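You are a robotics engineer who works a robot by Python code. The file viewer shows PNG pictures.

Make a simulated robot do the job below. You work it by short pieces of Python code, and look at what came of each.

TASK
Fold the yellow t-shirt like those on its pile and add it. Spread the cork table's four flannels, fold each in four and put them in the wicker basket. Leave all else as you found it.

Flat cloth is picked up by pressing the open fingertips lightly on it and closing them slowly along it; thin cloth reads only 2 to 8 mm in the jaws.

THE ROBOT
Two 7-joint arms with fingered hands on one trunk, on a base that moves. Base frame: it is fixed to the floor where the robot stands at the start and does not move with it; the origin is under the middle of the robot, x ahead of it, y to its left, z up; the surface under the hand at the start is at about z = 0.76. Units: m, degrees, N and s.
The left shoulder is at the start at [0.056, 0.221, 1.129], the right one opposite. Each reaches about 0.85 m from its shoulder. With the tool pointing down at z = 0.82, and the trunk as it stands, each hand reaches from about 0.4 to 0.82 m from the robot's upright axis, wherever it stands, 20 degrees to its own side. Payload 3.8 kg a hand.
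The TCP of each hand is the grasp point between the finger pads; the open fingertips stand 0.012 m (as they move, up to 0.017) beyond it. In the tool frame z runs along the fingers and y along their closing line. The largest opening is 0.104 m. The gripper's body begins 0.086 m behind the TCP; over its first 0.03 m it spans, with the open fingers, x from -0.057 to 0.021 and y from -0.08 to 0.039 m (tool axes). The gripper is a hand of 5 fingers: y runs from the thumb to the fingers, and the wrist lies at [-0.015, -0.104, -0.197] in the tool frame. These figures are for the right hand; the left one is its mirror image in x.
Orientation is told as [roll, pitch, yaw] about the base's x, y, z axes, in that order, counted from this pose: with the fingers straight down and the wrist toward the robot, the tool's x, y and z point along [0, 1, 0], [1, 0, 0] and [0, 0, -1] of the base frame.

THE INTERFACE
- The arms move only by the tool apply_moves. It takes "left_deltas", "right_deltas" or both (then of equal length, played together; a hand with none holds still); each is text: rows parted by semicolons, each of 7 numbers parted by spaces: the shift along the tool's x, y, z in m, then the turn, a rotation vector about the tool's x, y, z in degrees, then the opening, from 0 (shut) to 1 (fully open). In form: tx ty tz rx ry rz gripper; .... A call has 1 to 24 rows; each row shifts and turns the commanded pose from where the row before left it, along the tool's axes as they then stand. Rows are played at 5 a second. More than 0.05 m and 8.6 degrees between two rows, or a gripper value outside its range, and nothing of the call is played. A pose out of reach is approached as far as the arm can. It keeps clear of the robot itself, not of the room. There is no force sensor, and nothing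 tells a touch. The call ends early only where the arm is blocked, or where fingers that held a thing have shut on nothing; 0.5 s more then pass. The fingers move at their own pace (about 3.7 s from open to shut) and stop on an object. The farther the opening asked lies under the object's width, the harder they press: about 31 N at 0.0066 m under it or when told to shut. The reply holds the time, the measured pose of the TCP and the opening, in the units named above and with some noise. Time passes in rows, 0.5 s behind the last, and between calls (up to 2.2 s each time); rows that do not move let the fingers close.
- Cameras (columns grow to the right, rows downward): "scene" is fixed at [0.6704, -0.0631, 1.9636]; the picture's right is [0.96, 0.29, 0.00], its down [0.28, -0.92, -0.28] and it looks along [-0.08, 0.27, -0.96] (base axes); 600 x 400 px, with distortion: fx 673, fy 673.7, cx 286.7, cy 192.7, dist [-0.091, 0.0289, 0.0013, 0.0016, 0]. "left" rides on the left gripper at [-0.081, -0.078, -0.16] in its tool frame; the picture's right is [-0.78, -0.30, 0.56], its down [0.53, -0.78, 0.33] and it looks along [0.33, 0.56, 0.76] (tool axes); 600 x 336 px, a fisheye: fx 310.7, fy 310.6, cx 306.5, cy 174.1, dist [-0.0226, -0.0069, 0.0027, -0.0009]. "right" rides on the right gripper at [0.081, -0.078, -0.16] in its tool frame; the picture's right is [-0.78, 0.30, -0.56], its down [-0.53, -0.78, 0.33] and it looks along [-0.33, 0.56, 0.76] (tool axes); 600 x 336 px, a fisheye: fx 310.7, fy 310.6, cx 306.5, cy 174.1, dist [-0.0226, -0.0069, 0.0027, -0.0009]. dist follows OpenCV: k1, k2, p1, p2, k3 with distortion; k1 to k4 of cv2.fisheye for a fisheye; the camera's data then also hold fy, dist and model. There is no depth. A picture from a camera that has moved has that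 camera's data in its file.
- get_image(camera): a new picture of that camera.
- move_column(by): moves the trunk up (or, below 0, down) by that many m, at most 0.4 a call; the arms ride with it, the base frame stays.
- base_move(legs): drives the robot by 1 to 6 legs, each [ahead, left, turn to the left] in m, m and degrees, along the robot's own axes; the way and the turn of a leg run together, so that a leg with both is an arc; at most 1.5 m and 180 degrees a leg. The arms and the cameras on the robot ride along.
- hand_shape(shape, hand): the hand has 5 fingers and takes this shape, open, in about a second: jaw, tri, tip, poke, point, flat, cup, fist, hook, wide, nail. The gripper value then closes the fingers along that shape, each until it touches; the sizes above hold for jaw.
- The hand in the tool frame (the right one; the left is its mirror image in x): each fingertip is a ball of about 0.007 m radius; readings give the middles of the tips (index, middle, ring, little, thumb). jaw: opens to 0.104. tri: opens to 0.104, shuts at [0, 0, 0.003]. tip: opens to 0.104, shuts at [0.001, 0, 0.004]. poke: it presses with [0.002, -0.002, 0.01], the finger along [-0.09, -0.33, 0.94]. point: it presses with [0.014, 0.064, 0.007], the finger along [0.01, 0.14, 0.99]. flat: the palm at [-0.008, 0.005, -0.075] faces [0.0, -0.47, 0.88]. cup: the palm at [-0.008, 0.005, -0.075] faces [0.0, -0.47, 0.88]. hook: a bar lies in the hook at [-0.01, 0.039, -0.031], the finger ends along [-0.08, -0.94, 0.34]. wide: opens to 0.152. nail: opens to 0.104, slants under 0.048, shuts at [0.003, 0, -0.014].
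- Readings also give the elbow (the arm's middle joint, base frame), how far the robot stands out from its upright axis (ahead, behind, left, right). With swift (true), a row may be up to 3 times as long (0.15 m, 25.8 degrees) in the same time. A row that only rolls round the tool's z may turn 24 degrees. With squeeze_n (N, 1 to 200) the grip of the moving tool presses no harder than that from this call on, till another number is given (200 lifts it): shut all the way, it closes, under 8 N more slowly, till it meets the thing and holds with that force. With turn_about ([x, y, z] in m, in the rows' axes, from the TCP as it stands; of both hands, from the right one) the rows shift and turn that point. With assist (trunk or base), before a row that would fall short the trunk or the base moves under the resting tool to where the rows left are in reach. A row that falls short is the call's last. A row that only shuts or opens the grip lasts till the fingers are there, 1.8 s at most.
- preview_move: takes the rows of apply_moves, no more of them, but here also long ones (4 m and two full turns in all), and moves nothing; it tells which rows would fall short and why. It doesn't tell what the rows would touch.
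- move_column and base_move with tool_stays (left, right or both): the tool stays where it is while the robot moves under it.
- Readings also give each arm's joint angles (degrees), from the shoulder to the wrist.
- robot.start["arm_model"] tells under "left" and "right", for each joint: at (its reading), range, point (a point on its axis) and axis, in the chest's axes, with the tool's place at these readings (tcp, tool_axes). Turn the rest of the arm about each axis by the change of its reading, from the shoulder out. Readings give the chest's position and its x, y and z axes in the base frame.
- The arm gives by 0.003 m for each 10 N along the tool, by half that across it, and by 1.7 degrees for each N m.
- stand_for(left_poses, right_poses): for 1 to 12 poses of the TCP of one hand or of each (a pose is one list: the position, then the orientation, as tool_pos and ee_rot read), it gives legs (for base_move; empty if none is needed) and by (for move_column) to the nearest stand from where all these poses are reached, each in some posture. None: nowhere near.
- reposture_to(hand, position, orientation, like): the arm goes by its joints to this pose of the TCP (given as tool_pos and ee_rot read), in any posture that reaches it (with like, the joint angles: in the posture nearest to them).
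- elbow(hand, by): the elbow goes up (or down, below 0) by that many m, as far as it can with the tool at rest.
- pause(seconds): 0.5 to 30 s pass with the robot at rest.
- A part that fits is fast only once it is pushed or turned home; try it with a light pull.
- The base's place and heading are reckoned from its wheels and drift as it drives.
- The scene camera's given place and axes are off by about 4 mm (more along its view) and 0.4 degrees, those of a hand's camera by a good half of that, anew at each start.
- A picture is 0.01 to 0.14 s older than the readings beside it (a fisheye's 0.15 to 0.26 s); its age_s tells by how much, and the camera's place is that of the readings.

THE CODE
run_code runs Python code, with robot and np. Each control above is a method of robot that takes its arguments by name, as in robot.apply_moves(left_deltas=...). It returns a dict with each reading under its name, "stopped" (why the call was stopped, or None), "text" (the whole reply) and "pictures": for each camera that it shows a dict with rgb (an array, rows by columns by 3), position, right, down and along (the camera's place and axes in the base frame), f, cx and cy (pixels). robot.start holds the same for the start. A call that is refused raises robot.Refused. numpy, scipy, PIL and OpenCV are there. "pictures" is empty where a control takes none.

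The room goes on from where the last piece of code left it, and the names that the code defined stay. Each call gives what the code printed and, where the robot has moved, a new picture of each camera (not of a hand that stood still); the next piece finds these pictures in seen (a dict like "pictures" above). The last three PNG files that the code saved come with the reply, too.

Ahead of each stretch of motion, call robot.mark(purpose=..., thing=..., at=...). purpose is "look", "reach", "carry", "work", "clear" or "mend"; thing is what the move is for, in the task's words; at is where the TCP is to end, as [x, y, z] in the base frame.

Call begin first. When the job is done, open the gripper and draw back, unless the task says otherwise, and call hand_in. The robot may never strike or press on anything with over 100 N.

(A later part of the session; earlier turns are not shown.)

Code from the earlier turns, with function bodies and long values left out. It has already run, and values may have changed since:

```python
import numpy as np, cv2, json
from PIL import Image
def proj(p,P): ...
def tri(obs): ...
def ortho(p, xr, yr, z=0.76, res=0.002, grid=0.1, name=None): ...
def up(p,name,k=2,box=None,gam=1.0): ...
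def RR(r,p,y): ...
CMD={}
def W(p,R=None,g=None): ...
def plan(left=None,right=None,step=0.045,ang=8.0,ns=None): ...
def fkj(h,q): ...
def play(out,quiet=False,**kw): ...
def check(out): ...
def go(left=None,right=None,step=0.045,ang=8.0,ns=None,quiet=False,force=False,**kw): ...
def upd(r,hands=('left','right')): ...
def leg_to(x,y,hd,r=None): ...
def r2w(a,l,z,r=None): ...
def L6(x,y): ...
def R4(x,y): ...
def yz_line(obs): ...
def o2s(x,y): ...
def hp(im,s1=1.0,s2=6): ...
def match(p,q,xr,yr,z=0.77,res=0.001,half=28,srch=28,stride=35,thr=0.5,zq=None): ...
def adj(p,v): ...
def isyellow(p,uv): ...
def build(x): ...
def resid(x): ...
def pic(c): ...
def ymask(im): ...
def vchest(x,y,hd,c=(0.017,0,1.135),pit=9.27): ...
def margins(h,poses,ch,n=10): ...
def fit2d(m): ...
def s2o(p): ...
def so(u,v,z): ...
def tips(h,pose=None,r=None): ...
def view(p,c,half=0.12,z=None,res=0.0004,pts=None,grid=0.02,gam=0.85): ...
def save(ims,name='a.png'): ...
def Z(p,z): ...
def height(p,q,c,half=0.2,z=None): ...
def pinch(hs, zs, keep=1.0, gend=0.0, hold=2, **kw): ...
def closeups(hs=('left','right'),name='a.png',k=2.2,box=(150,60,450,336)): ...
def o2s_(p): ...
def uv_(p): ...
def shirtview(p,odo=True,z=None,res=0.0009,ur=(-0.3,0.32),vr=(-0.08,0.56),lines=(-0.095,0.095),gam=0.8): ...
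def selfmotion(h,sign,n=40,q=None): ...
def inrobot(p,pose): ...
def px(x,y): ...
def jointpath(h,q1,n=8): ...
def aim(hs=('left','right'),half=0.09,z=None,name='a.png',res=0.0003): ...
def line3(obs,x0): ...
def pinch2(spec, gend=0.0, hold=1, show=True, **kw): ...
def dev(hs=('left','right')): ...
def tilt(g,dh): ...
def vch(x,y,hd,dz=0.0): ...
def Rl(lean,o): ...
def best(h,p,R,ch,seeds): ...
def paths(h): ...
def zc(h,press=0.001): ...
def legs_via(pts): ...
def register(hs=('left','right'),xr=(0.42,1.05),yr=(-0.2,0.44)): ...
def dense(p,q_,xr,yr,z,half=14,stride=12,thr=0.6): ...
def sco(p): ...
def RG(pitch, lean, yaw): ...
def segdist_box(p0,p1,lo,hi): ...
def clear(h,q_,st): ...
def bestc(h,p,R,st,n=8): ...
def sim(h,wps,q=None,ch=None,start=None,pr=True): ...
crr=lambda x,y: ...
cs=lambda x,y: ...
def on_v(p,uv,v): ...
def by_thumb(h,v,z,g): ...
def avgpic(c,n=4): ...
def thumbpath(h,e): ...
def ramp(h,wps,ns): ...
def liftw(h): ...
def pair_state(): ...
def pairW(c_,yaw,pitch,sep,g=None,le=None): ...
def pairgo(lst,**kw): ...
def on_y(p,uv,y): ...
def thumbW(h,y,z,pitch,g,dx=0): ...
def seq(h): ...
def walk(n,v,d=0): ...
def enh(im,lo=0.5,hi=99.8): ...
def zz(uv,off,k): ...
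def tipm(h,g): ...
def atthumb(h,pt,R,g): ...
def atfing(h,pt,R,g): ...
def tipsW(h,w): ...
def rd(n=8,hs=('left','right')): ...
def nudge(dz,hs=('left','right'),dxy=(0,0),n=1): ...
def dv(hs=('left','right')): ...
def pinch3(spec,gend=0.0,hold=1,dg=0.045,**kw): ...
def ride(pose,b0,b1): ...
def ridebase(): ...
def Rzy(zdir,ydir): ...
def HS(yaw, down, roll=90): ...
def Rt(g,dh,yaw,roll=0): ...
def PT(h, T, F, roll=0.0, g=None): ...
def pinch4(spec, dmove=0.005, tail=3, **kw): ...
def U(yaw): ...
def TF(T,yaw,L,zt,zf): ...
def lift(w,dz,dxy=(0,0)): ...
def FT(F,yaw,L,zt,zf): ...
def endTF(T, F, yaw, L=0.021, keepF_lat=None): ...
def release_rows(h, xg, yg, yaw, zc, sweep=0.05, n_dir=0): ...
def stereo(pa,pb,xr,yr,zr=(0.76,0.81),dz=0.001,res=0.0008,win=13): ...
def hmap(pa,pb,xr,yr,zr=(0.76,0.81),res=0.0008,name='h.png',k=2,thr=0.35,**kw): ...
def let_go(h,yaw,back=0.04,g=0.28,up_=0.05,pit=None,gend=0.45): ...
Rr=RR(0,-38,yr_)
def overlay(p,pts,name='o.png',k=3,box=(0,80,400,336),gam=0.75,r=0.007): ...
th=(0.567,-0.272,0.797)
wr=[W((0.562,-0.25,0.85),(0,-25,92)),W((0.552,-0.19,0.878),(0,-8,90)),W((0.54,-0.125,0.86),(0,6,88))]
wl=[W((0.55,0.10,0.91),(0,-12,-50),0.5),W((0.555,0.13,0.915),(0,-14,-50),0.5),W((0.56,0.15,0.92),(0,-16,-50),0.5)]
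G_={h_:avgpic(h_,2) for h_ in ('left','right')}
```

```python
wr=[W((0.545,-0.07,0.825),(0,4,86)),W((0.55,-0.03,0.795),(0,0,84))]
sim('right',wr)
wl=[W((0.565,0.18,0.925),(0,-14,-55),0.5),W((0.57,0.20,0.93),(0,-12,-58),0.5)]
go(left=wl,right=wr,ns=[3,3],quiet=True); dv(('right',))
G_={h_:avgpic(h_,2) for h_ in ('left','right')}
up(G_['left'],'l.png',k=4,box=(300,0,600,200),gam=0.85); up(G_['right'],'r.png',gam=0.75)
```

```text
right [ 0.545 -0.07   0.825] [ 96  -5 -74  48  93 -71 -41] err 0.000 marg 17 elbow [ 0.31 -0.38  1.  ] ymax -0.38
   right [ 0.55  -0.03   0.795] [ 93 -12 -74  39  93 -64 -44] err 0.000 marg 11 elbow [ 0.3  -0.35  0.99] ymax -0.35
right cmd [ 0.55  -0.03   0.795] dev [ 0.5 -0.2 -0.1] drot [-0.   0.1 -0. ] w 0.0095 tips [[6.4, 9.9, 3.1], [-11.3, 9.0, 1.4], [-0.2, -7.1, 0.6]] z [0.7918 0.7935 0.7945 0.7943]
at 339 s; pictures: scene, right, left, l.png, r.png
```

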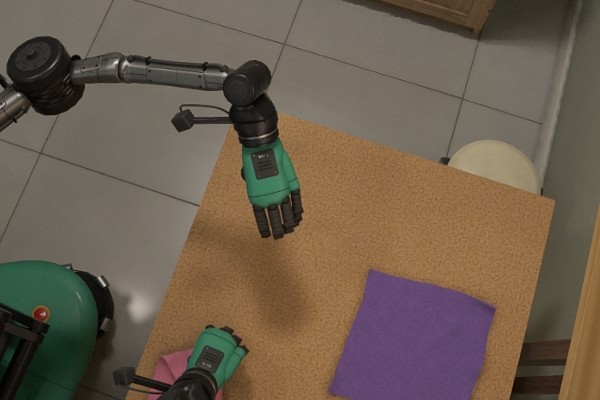

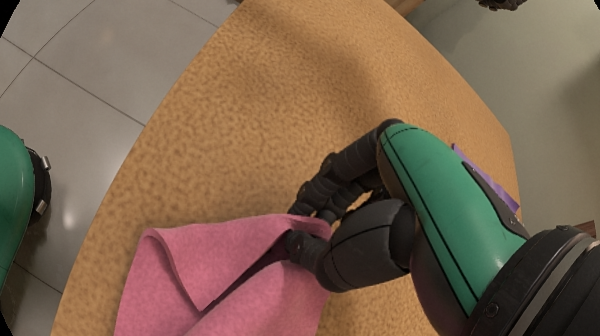

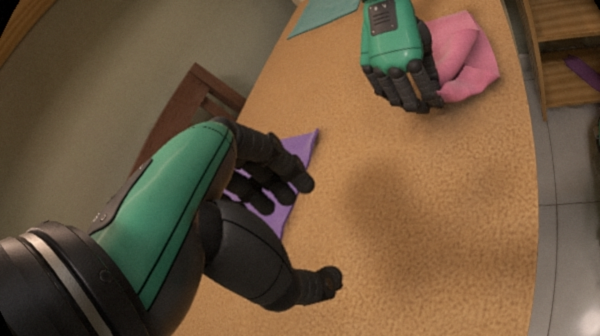

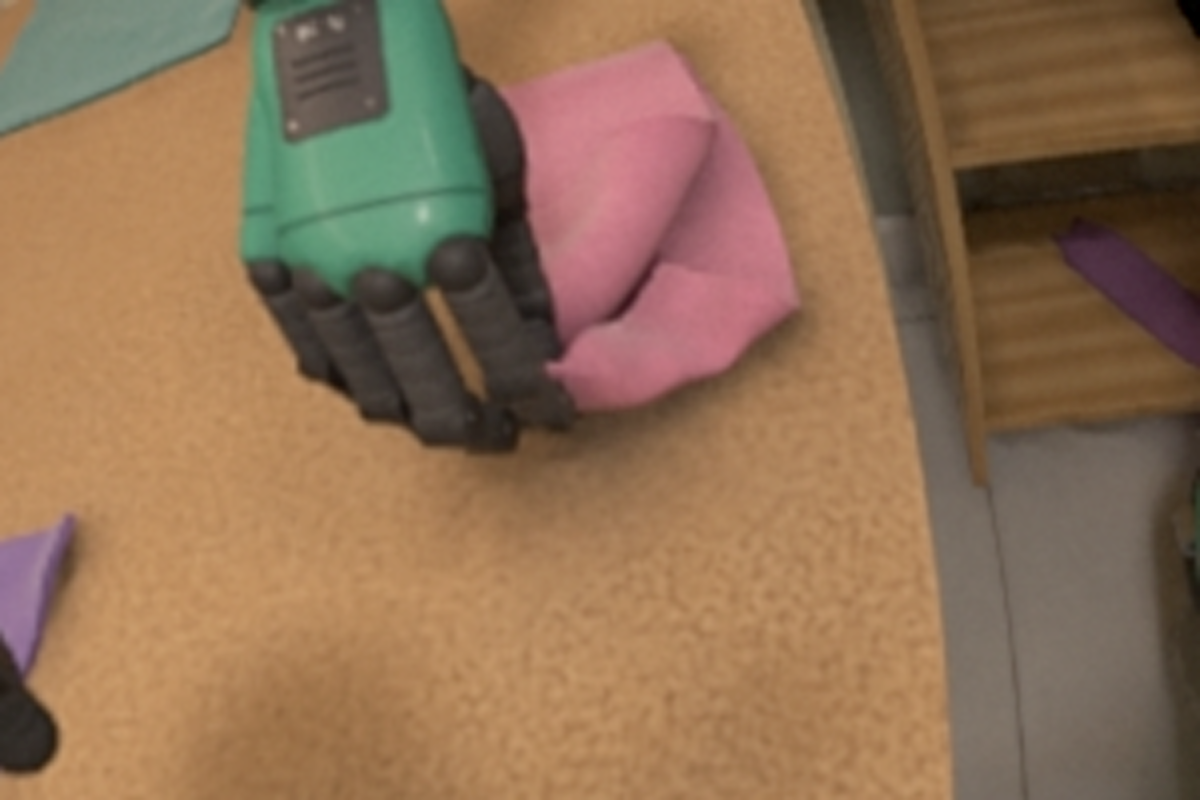

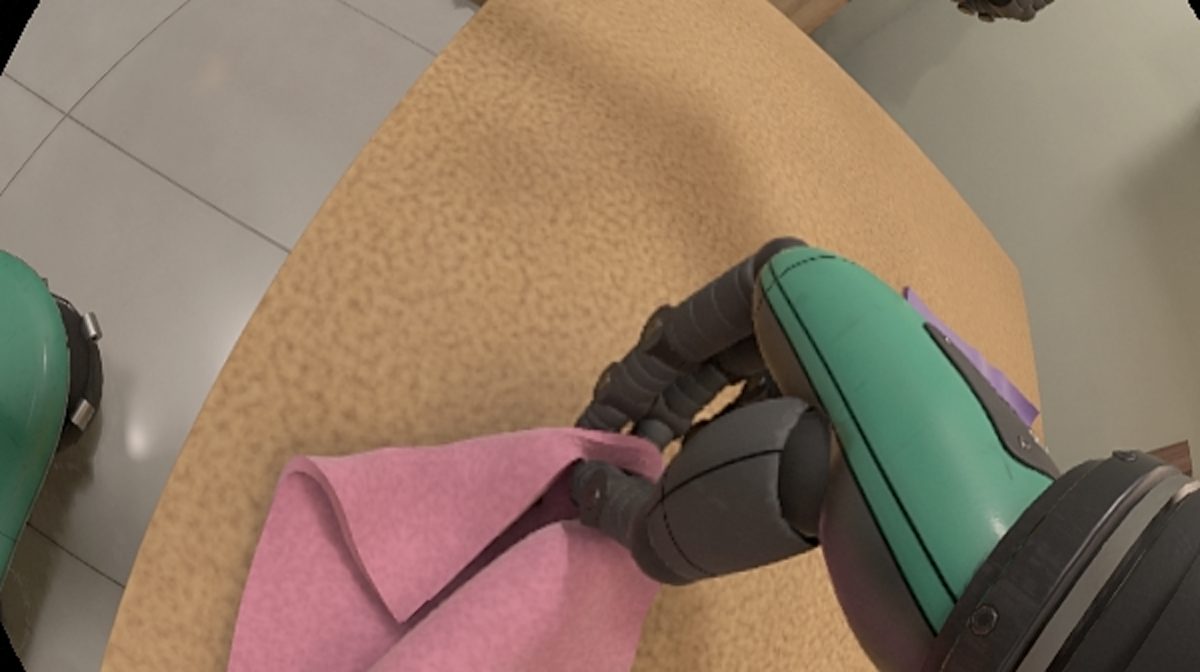

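```python
p_,R_,_=CMD['right']; th=p_+R_@tipm('right',0.05)[4]
wr=[atthumb('right',th+[0,0.0,-0.004],RR(0,-8,84),0.28),atthumb('right',th+[0,0.028,-0.008],RR(0,-15,84),0.3),atthumb('right',th+[0,0.02,0.05],RR(0,-12,80),0.4),W((0.54,-0.27,0.90),(0,-6,35),0.5)]
wl=[None,None,None,W((0.53,0.06,0.90),(0,-8,-30),0.5)]
sim('right',wr)
robot.mark(purpose='clear',thing='pink flannel',at=[0.54,-0.27,0.90])
go(left=wl,right=wr,ns=[5,2,2,0],quiet=True)
G_={h_:avgpic(h_,3) for h_ in ('left','right')}
save([enh(ortho(G_[h_],(0.41,0.66),(-0.27,0.04),z=0.775,res=0.00048,grid=0.05)) for h_ in ('left','right')],'a.png')
up(G_['left'],'l.png',k=4,box=(300,0,600,260),gam=0.85); up(G_['right'],'r.png',k=4,box=(0,0,300,260),gam=0.85)
```

```text
right [ 0.551 -0.019  0.794] [ 94  -7 -81  44 106 -55 -48] err 0.000 marg 15 elbow [ 0.31 -0.37  0.99] ymax -0.37
   right [0.551 0.009 0.793] [ 91 -10 -77  42 108 -51 -53] err 0.000 marg 13 elbow [ 0.3  -0.36  0.97] ymax -0.36
   right [0.554 0.007 0.851] [ 98  -8 -79  47 105 -52 -39] err 0.000 marg 14 elbow [ 0.31 -0.37  1.01] ymax -0.37
   right [ 0.54 -0.27  0.9 ] [115  43 -94 104  78 -51  28] err 0.000 marg 26 elbow [ 0.24 -0.61  1.08] ymax -0.42
at 343 s; pictures: scene, right, left, a.png, l.png, r.png
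```

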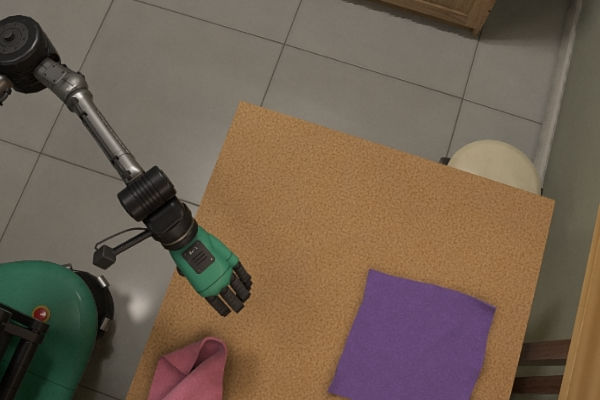

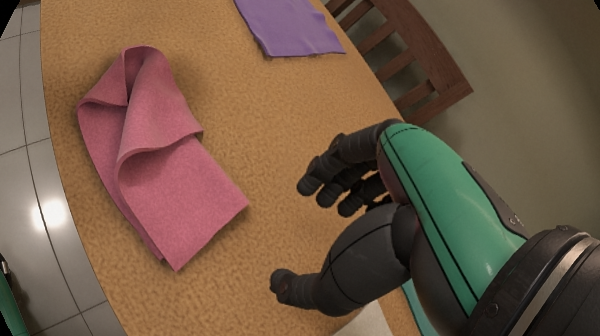

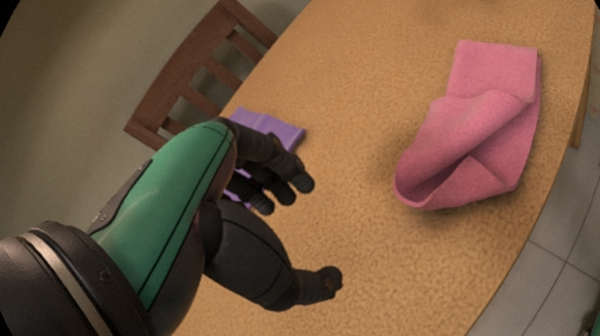

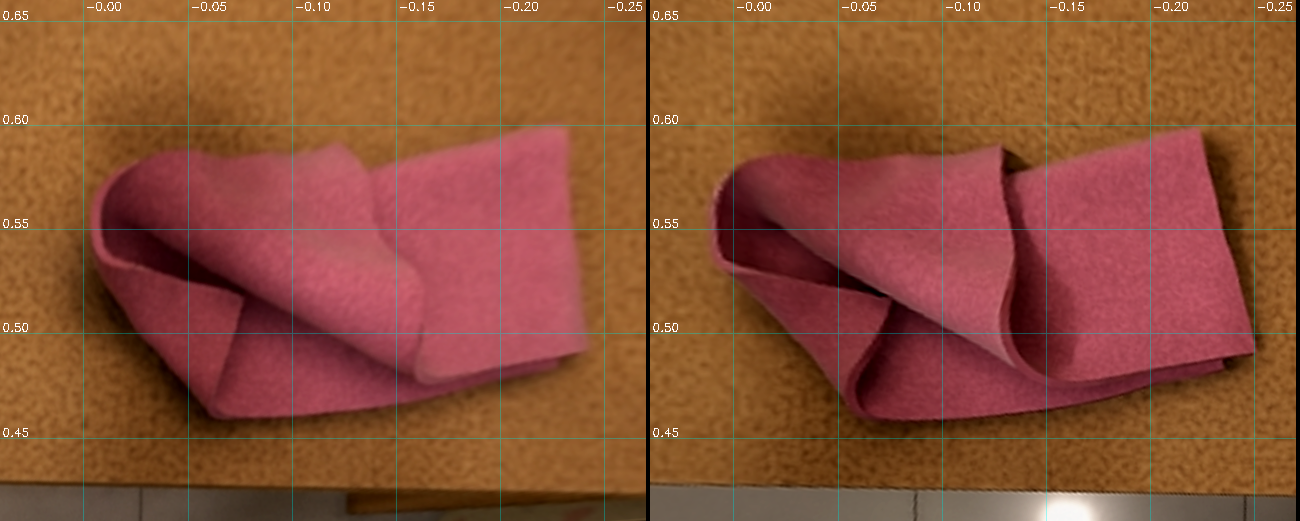

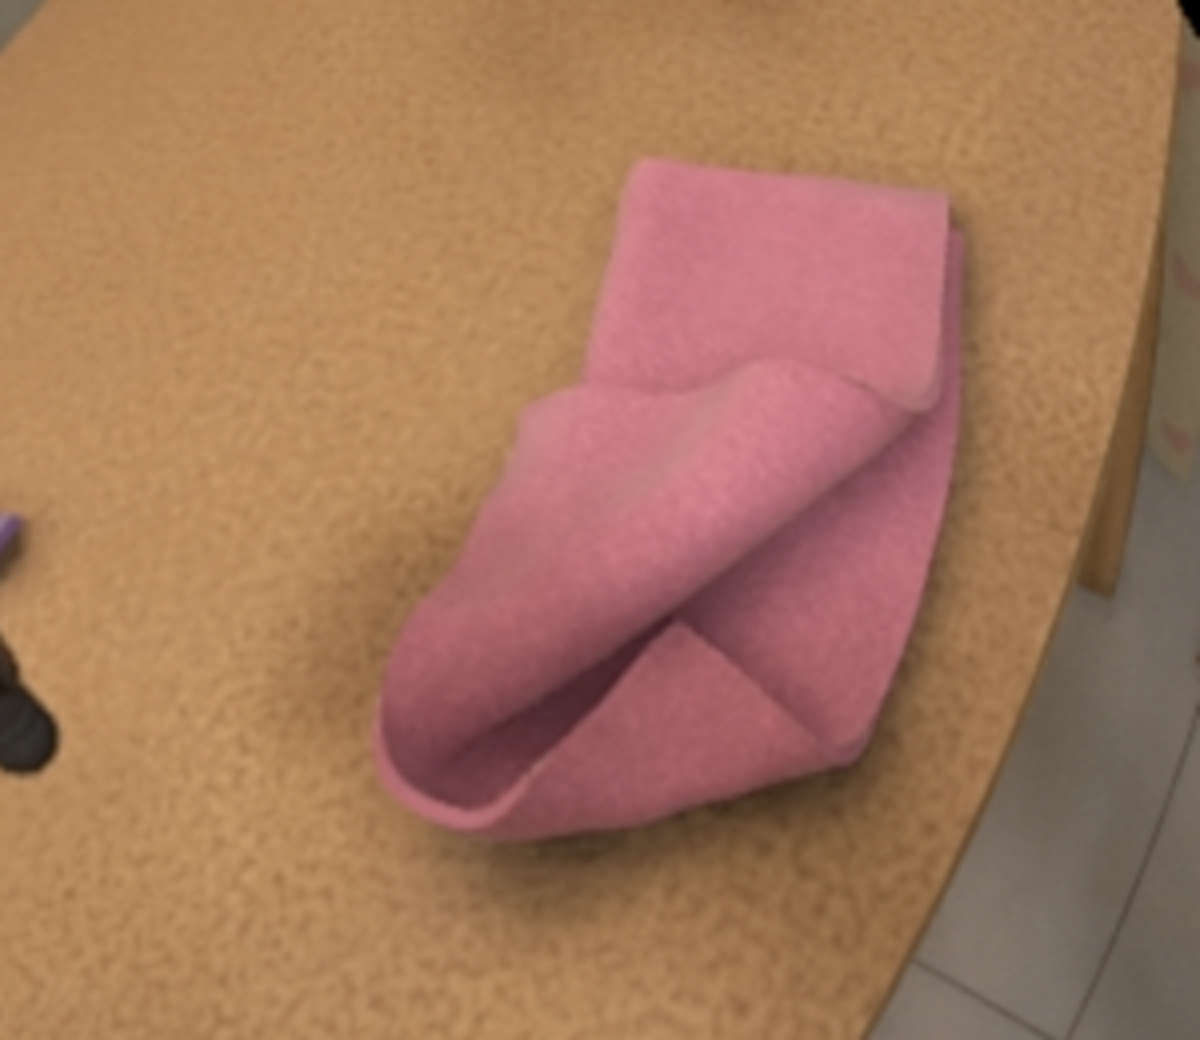

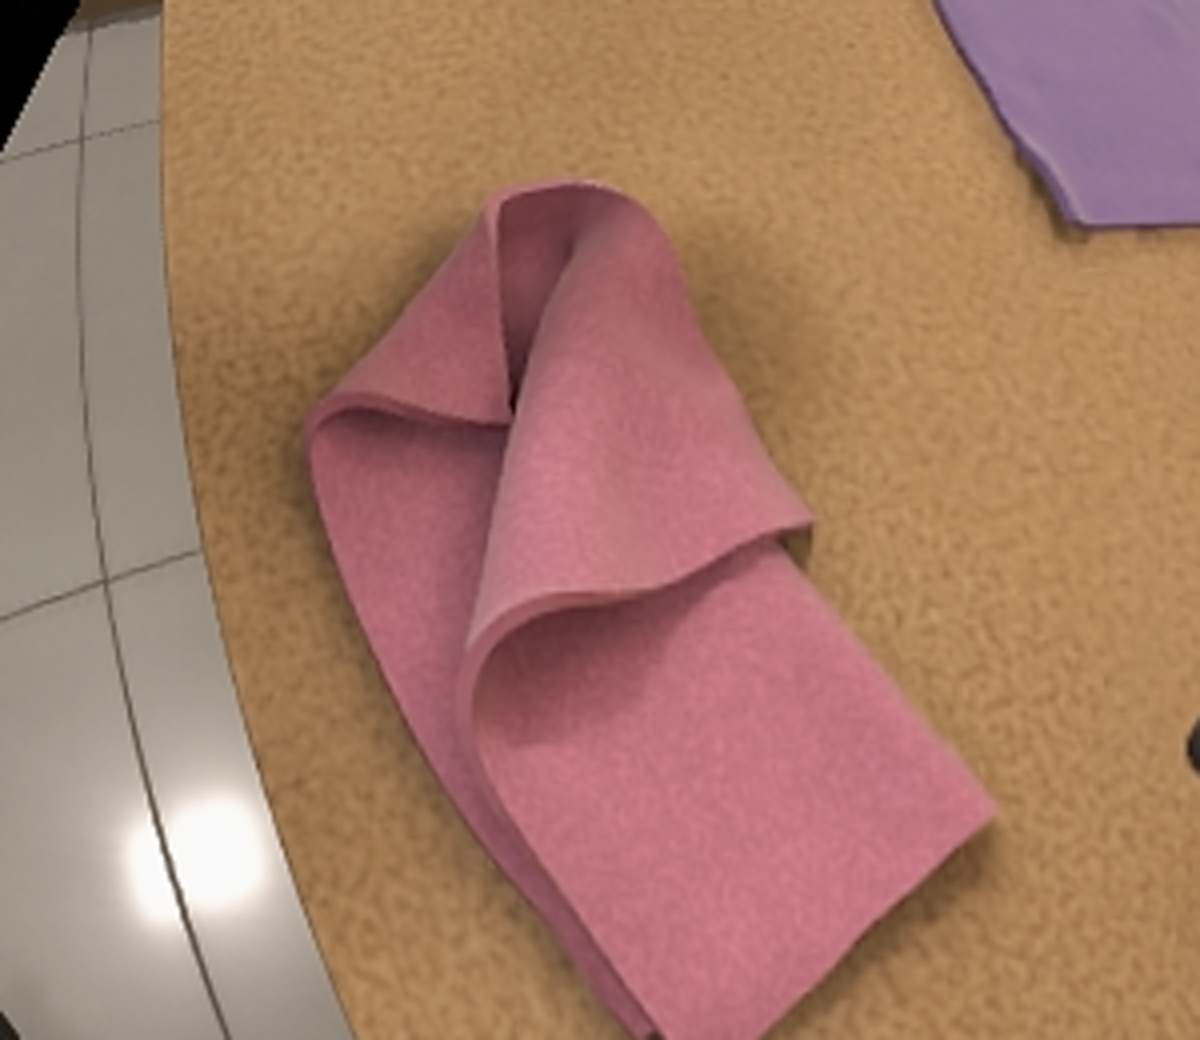

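```python
q={c:pic(c) for c in ('left','right','scene')}
up(q['left'],'l.png',k=2,gam=0.8); up(q['right'],'r.png',k=2,gam=0.8); up(q['scene'],'s.png',k=2)
dv()
```

```text
left cmd [0.53 0.06 0.9 ] dev [0.3 0.4 0.4] drot [-0.3 -0.2 -0.2] w 0.0513 tips [[-6.0, 32.8, 4.1], [10.5, 32.2, 4.6], [0.4, -34.7, 3.3]] z [0.9011 0.9005 0.9051 0.8921]
right cmd [ 0.54 -0.27  0.9 ] dev [ 0.3  0.3 -0.2] drot [-0.4 -0.   0.2] w 0.0513 tips [[6.0, 32.8, 4.4], [-11.3, 33.4, 3.9], [-0.2, -34.7, 3.4]] z [0.8991 0.8996 0.9022 0.8926]
at 343 s; pictures: l.png, r.png, s.png
```

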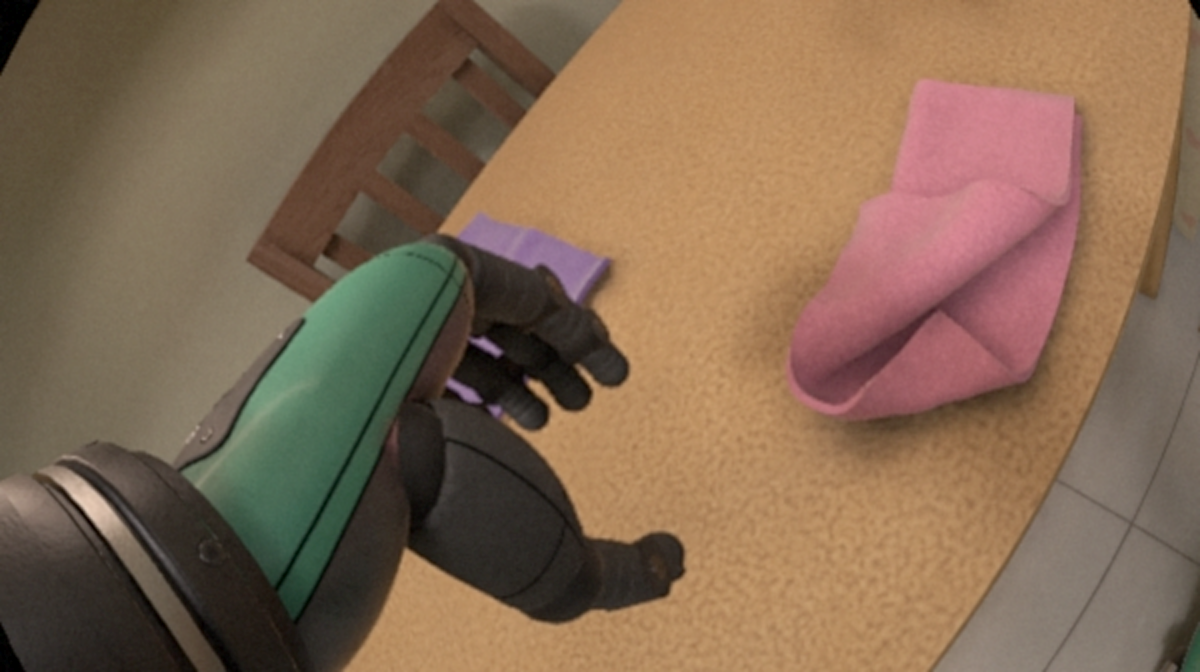

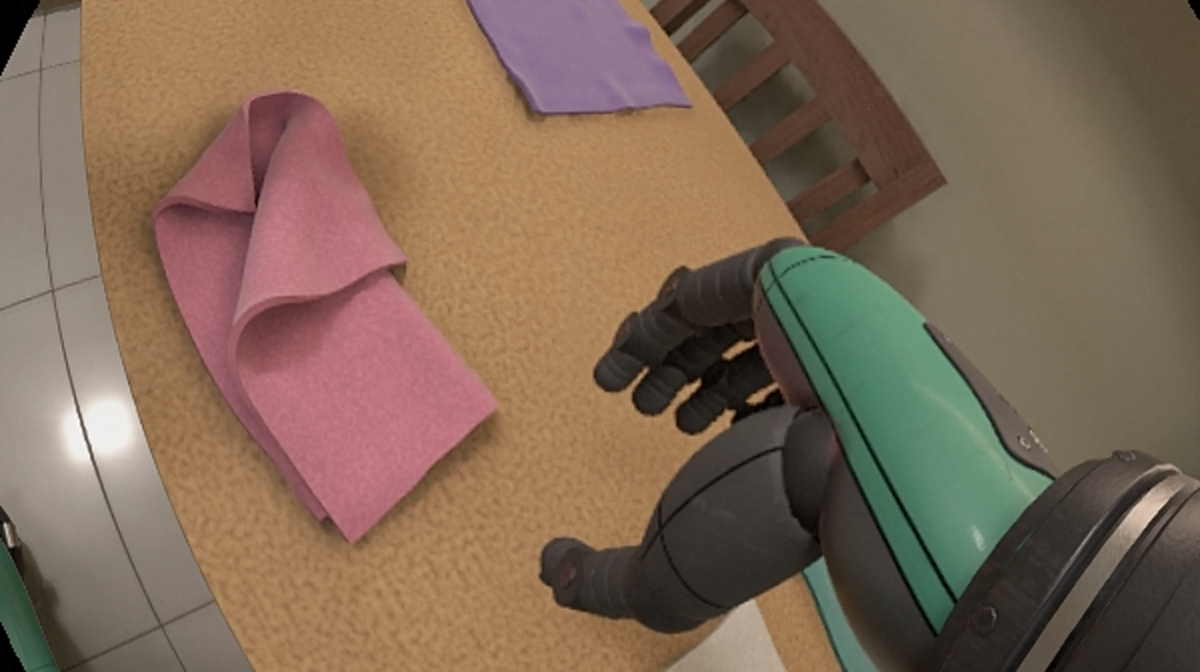

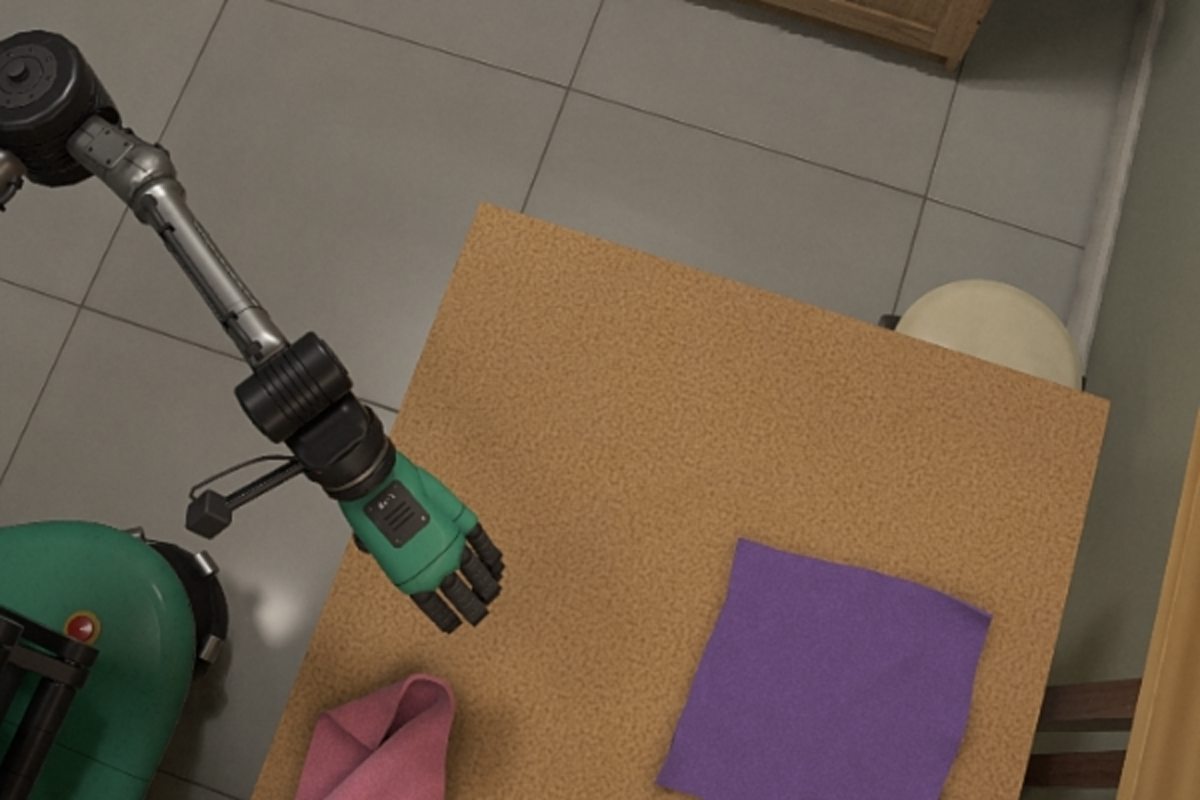

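```python
L_,R_,S_=q['left'],q['right'],sco(q['scene'])
z2=lambda uv: zz(uv,(0,0),2)
for n,obs in {'dogear tip':[(L_,(940,312)),(R_,(255,211)),(S_,(378,749))],'dogear base':[(L_,(1030,378)),(R_,(156,212)),(S_,(322,712))],'flap tip':[(L_,(862,204)),(R_,(405,263))],'top right corner':[(L_,(1073,97)),(R_,(353,542))],'tube right':[(L_,(920,81)),(R_,(497,407))],'low right':[(L_,(1083,116)),(R_,(322,519))]}.items():
    X,e=tri([(p,z2(uv)) for p,uv in obs]); print(n,X.round(3),e)
ims=[view(p,(0.52,-0.1),half=0.15,z=0.775,res=0.0005) for p in (L_,R_,S_)]
save(ims,'a.png')
```

```text
dogear tip [ 0.516 -0.075  0.775] [array([-0.1,  0.8]), array([-0.9, -0.9]), array([0.2, 1.2])]
dogear base [ 0.46  -0.061  0.777] [array([-1.8,  0.9]), array([-2.3, -0.5]), array([0.2, 1.7])]
flap tip [ 0.594 -0.126  0.768] [array([1. , 0.6]), array([ 1. , -0.6])]
top right corner [ 0.495 -0.25   0.767] [array([0.2, 0.1]), array([ 0.2, -0.1])]
tube right [ 0.594 -0.224  0.78 ] [array([0.2, 0.1]), array([ 0.2, -0.1])]
low right [ 0.486 -0.235  0.768] [array([-0.6, -0.2]), array([-0.7,  0.4])]
at 343 s; pictures: a.png
```

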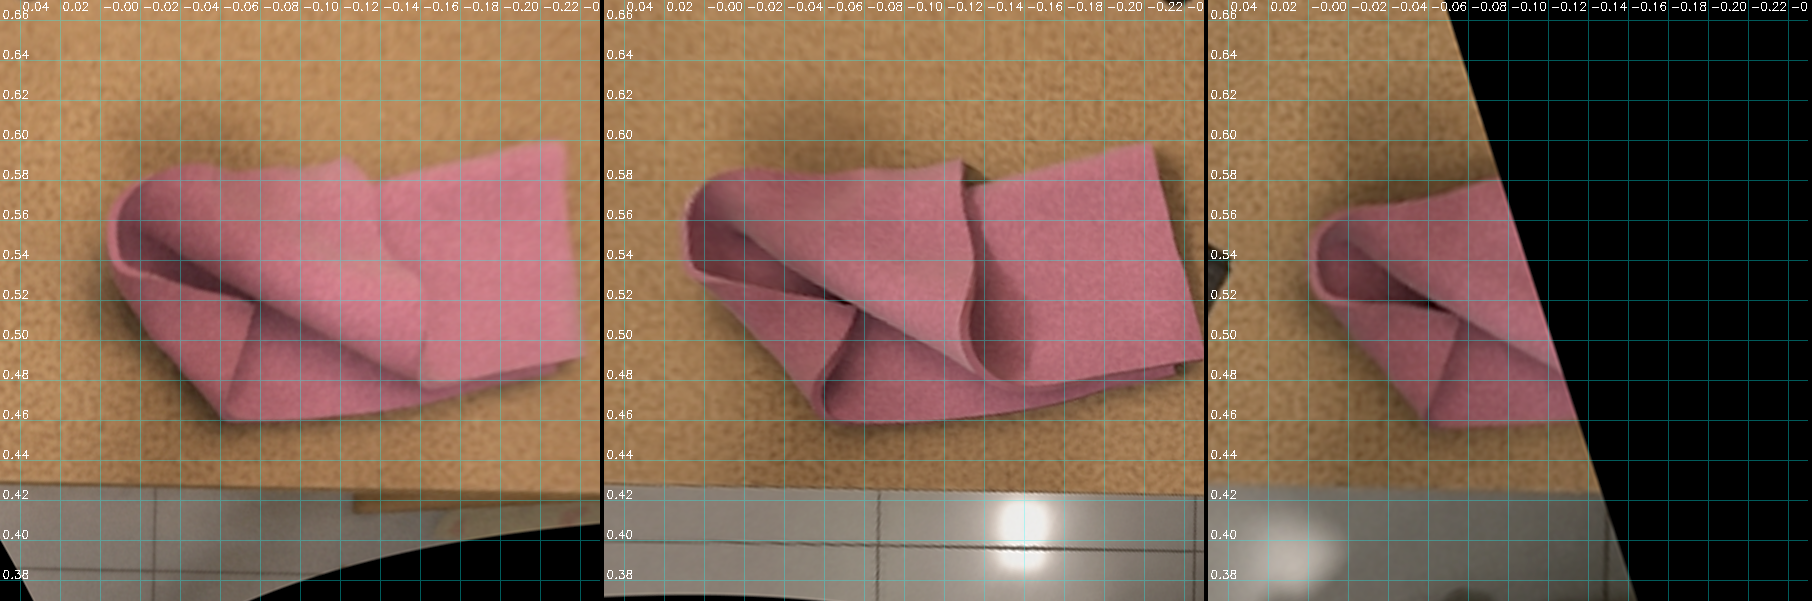

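```python
Rk=RG(3,0,-60)
wl=[atfing('left',(0.487,-0.088,0.825),Rk,0.8),atfing('left',(0.487,-0.097,0.7795),Rk,0.8),atfing('left',(0.480,-0.055,0.780),Rk,0.8),atfing('left',(0.452,0.018,0.780),Rk,0.8),atfing('left',(0.45,0.03,0.83),RG(0,0,-50),0.8)]
sim('left',wl)
for w in wl[1:4]: print(tipsW('left',w).round(3).tolist())
print(check(plan(left=wl)))
```

```text
left [ 0.46  -0.047  0.832] [ 83  69 -66 117  90 -63 -10] err 0.000 marg 26 elbow [0.2  0.28 1.  ] ymax 0.30
   left [ 0.46  -0.056  0.786] [ 79  67 -70 117  85 -57 -10] err 0.000 marg 26 elbow [0.2  0.27 0.99] ymax 0.27
   left [ 0.453 -0.014  0.787] [ 78  74 -69 117  91 -56 -17] err 0.000 marg 26 elbow [0.17 0.29 1.  ] ymax 0.29
   left [0.425 0.059 0.787] [ 75  88 -68 120 102 -53 -32] err 0.000 marg 24 elbow [0.11 0.31 1.03] ymax 0.31
   left [0.417 0.066 0.834] [ 78  96 -65 126 103 -50 -20] err 0.000 marg 17 elbow [0.07 0.32 1.05] ymax 0.32
[[0.48, -0.101, 0.78], [0.494, -0.093, 0.78], [0.509, -0.084, 0.783], [0.522, -0.077, 0.795], [0.436, -0.013, 0.786]]
[[0.473, -0.059, 0.78], [0.487, -0.051, 0.78], [0.502, -0.042, 0.784], [0.515, -0.035, 0.796], [0.429, 0.029, 0.786]]
[[0.445, 0.014, 0.78], [0.459, 0.022, 0.78], [0.474, 0.031, 0.784], [0.487, 0.038, 0.796], [0.401, 0.102, 0.786]]
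True
at 343 s; pictures: scene
```

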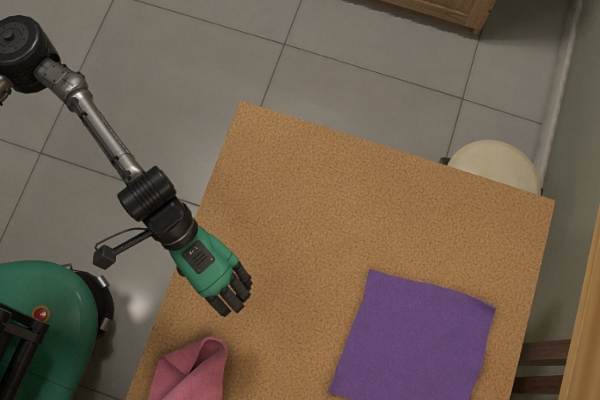

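```python
robot.mark(purpose='mend',thing='pink flannel',at=wl[3][0].tolist())
go(left=wl,ns=[4,2,3,3,1],quiet=True); dv(('left',))
q={c:pic(c) for c in ('left','right')}
up(q['right'],'r.png',k=3,box=(0,0,330,336),gam=0.8)
save([view(q[c],(0.52,-0.1),half=0.16,z=0.775,res=0.0005) for c in q],'a.png')
```

```text
left cmd [0.4165 0.066  0.834 ] dev [-0.6 -0.1  0. ] drot [ 0.   0.  -0.2] w 0.0847 tips [[-5.6, 48.1, 3.7], [10.3, 48.9, 4.3], [0.7, -49.6, 2.8]] z [0.8303 0.8297 0.8338 0.8312]
at 346 s; pictures: scene, left, r.png, a.png
```

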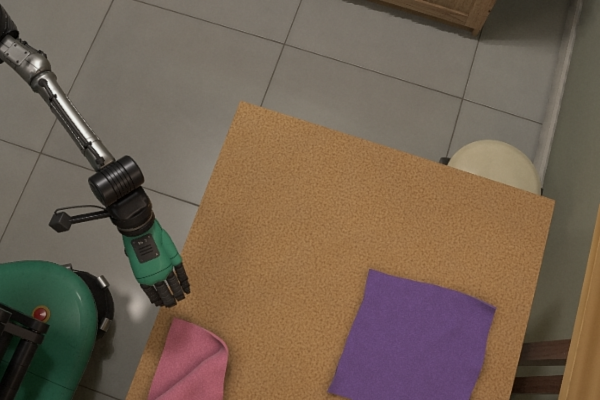

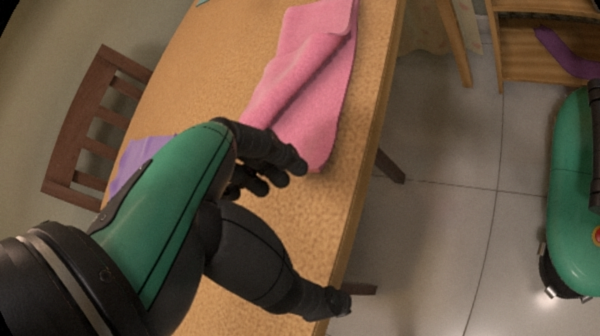

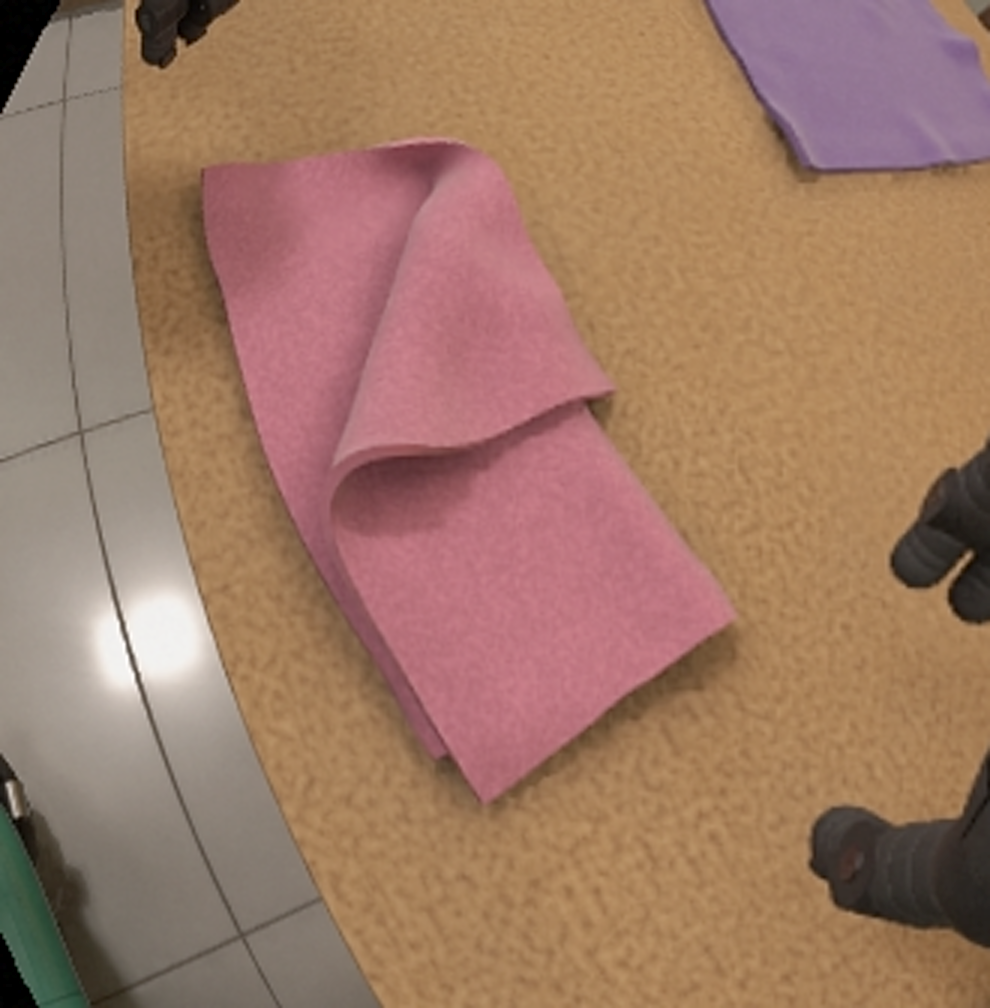

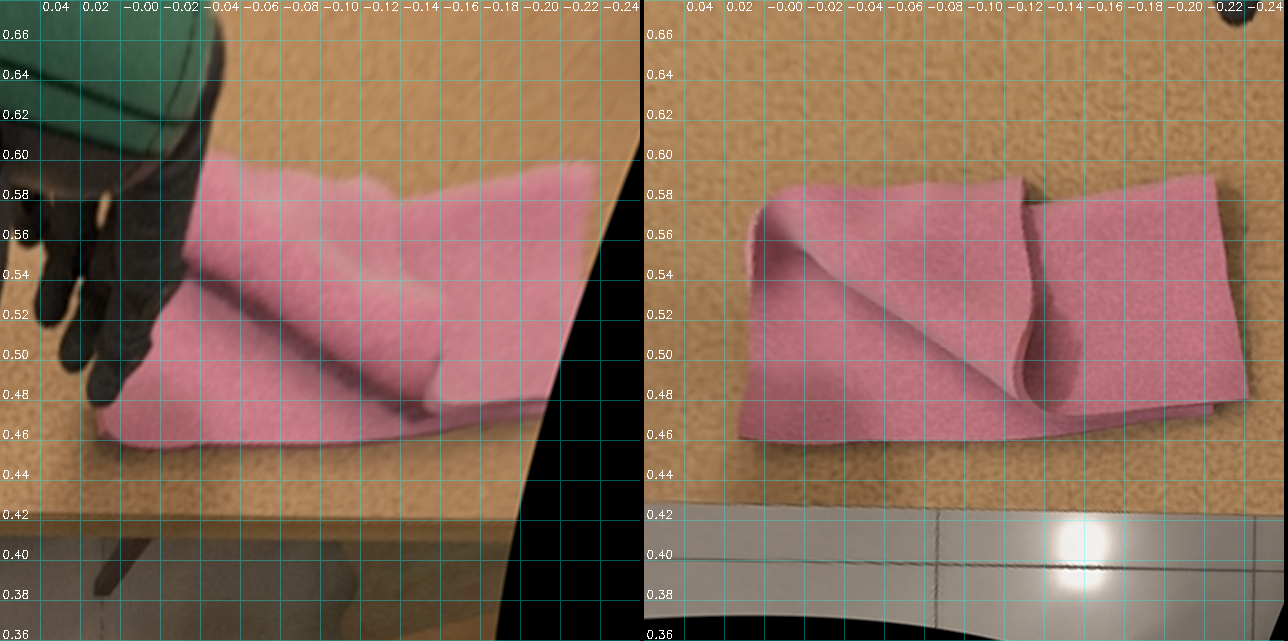

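```python
Rk=RG(6,0,-48)
wl=[atfing('left',(0.53,-0.10,0.85),RG(4,0,-48),1.0),atfing('left',(0.561,-0.155,0.815),Rk,1.0),atfing('left',(0.561,-0.157,0.7835),Rk,1.0),atfing('left',(0.515,-0.085,0.784),Rk,1.0),atfing('left',(0.448,0.005,0.783),Rk,1.0),atfing('left',(0.445,0.025,0.84),RG(0,0,-50),0.8)]
sim('left',wl); print(check(plan(left=wl)))
print(tipsW('left',wl[2]).round(3).tolist(), CMD['right'][0])
```

```text
left [ 0.489 -0.058  0.858] [ 84  62 -62 114  82 -69   5] err 0.000 marg 19 elbow [0.22 0.26 1.  ] ymax 0.31
   left [ 0.52  -0.113  0.825] [ 85  49 -66 104  74 -70   8] err 0.000 marg 34 elbow [0.27 0.21 0.98] ymax 0.24
   left [ 0.52  -0.115  0.794] [ 82  48 -68 104  72 -67   8] err 0.000 marg 40 elbow [0.27 0.21 0.97] ymax 0.21
   left [ 0.474 -0.043  0.794] [ 77  66 -65 116  77 -63   4] err 0.000 marg 27 elbow [0.2  0.27 0.98] ymax 0.27
   left [0.407 0.047 0.793] [ 72  91 -64 128  90 -53  -8] err 0.000 marg 16 elbow [0.1  0.31 1.04] ymax 0.31
   left [0.412 0.061 0.844] [ 75  97 -61 127 103 -51 -19] err 0.000 marg 16 elbow [0.07 0.32 1.06] ymax 0.32
True
[[0.555, -0.163, 0.784], [0.567, -0.151, 0.784], [0.58, -0.14, 0.787], [0.592, -0.131, 0.799], [0.48, -0.071, 0.797]] [ 0.54 -0.27  0.9 ]
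at 346 s; pictures: scene
```

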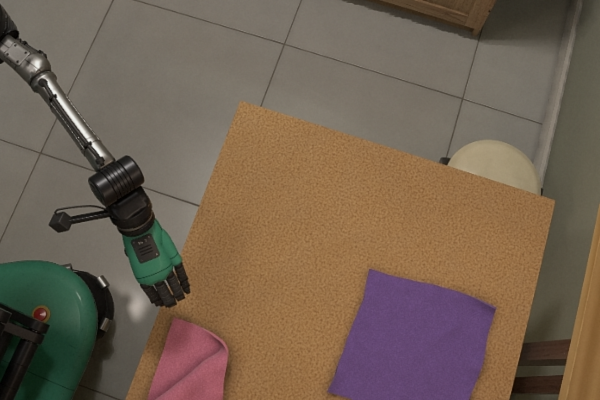

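```python
robot.mark(purpose='mend',thing='pink flannel',at=wl[4][0].tolist())
go(left=wl,ns=[4,2,2,4,4,2],quiet=True); dv(('left',))
q={c:pic(c) for c in ('left','right')}
up(q['right'],'r.png',k=3,box=(0,0,330,336),gam=0.8)
save([view(q[c],(0.52,-0.1),half=0.16,z=0.775,res=0.0005) for c in q],'a.png')
```

```text
left cmd [0.4115 0.061  0.844 ] dev [-0.1  0.3  0.3] drot [ 0.1 -0.1  0.1] w 0.0894 tips [[-6.4, 52.5, 4.9], [10.3, 48.9, 4.3], [0.2, -48.0, 3.2]] z [0.8393 0.8399 0.844  0.8412]
at 350 s; pictures: scene, left, r.png, a.png
```

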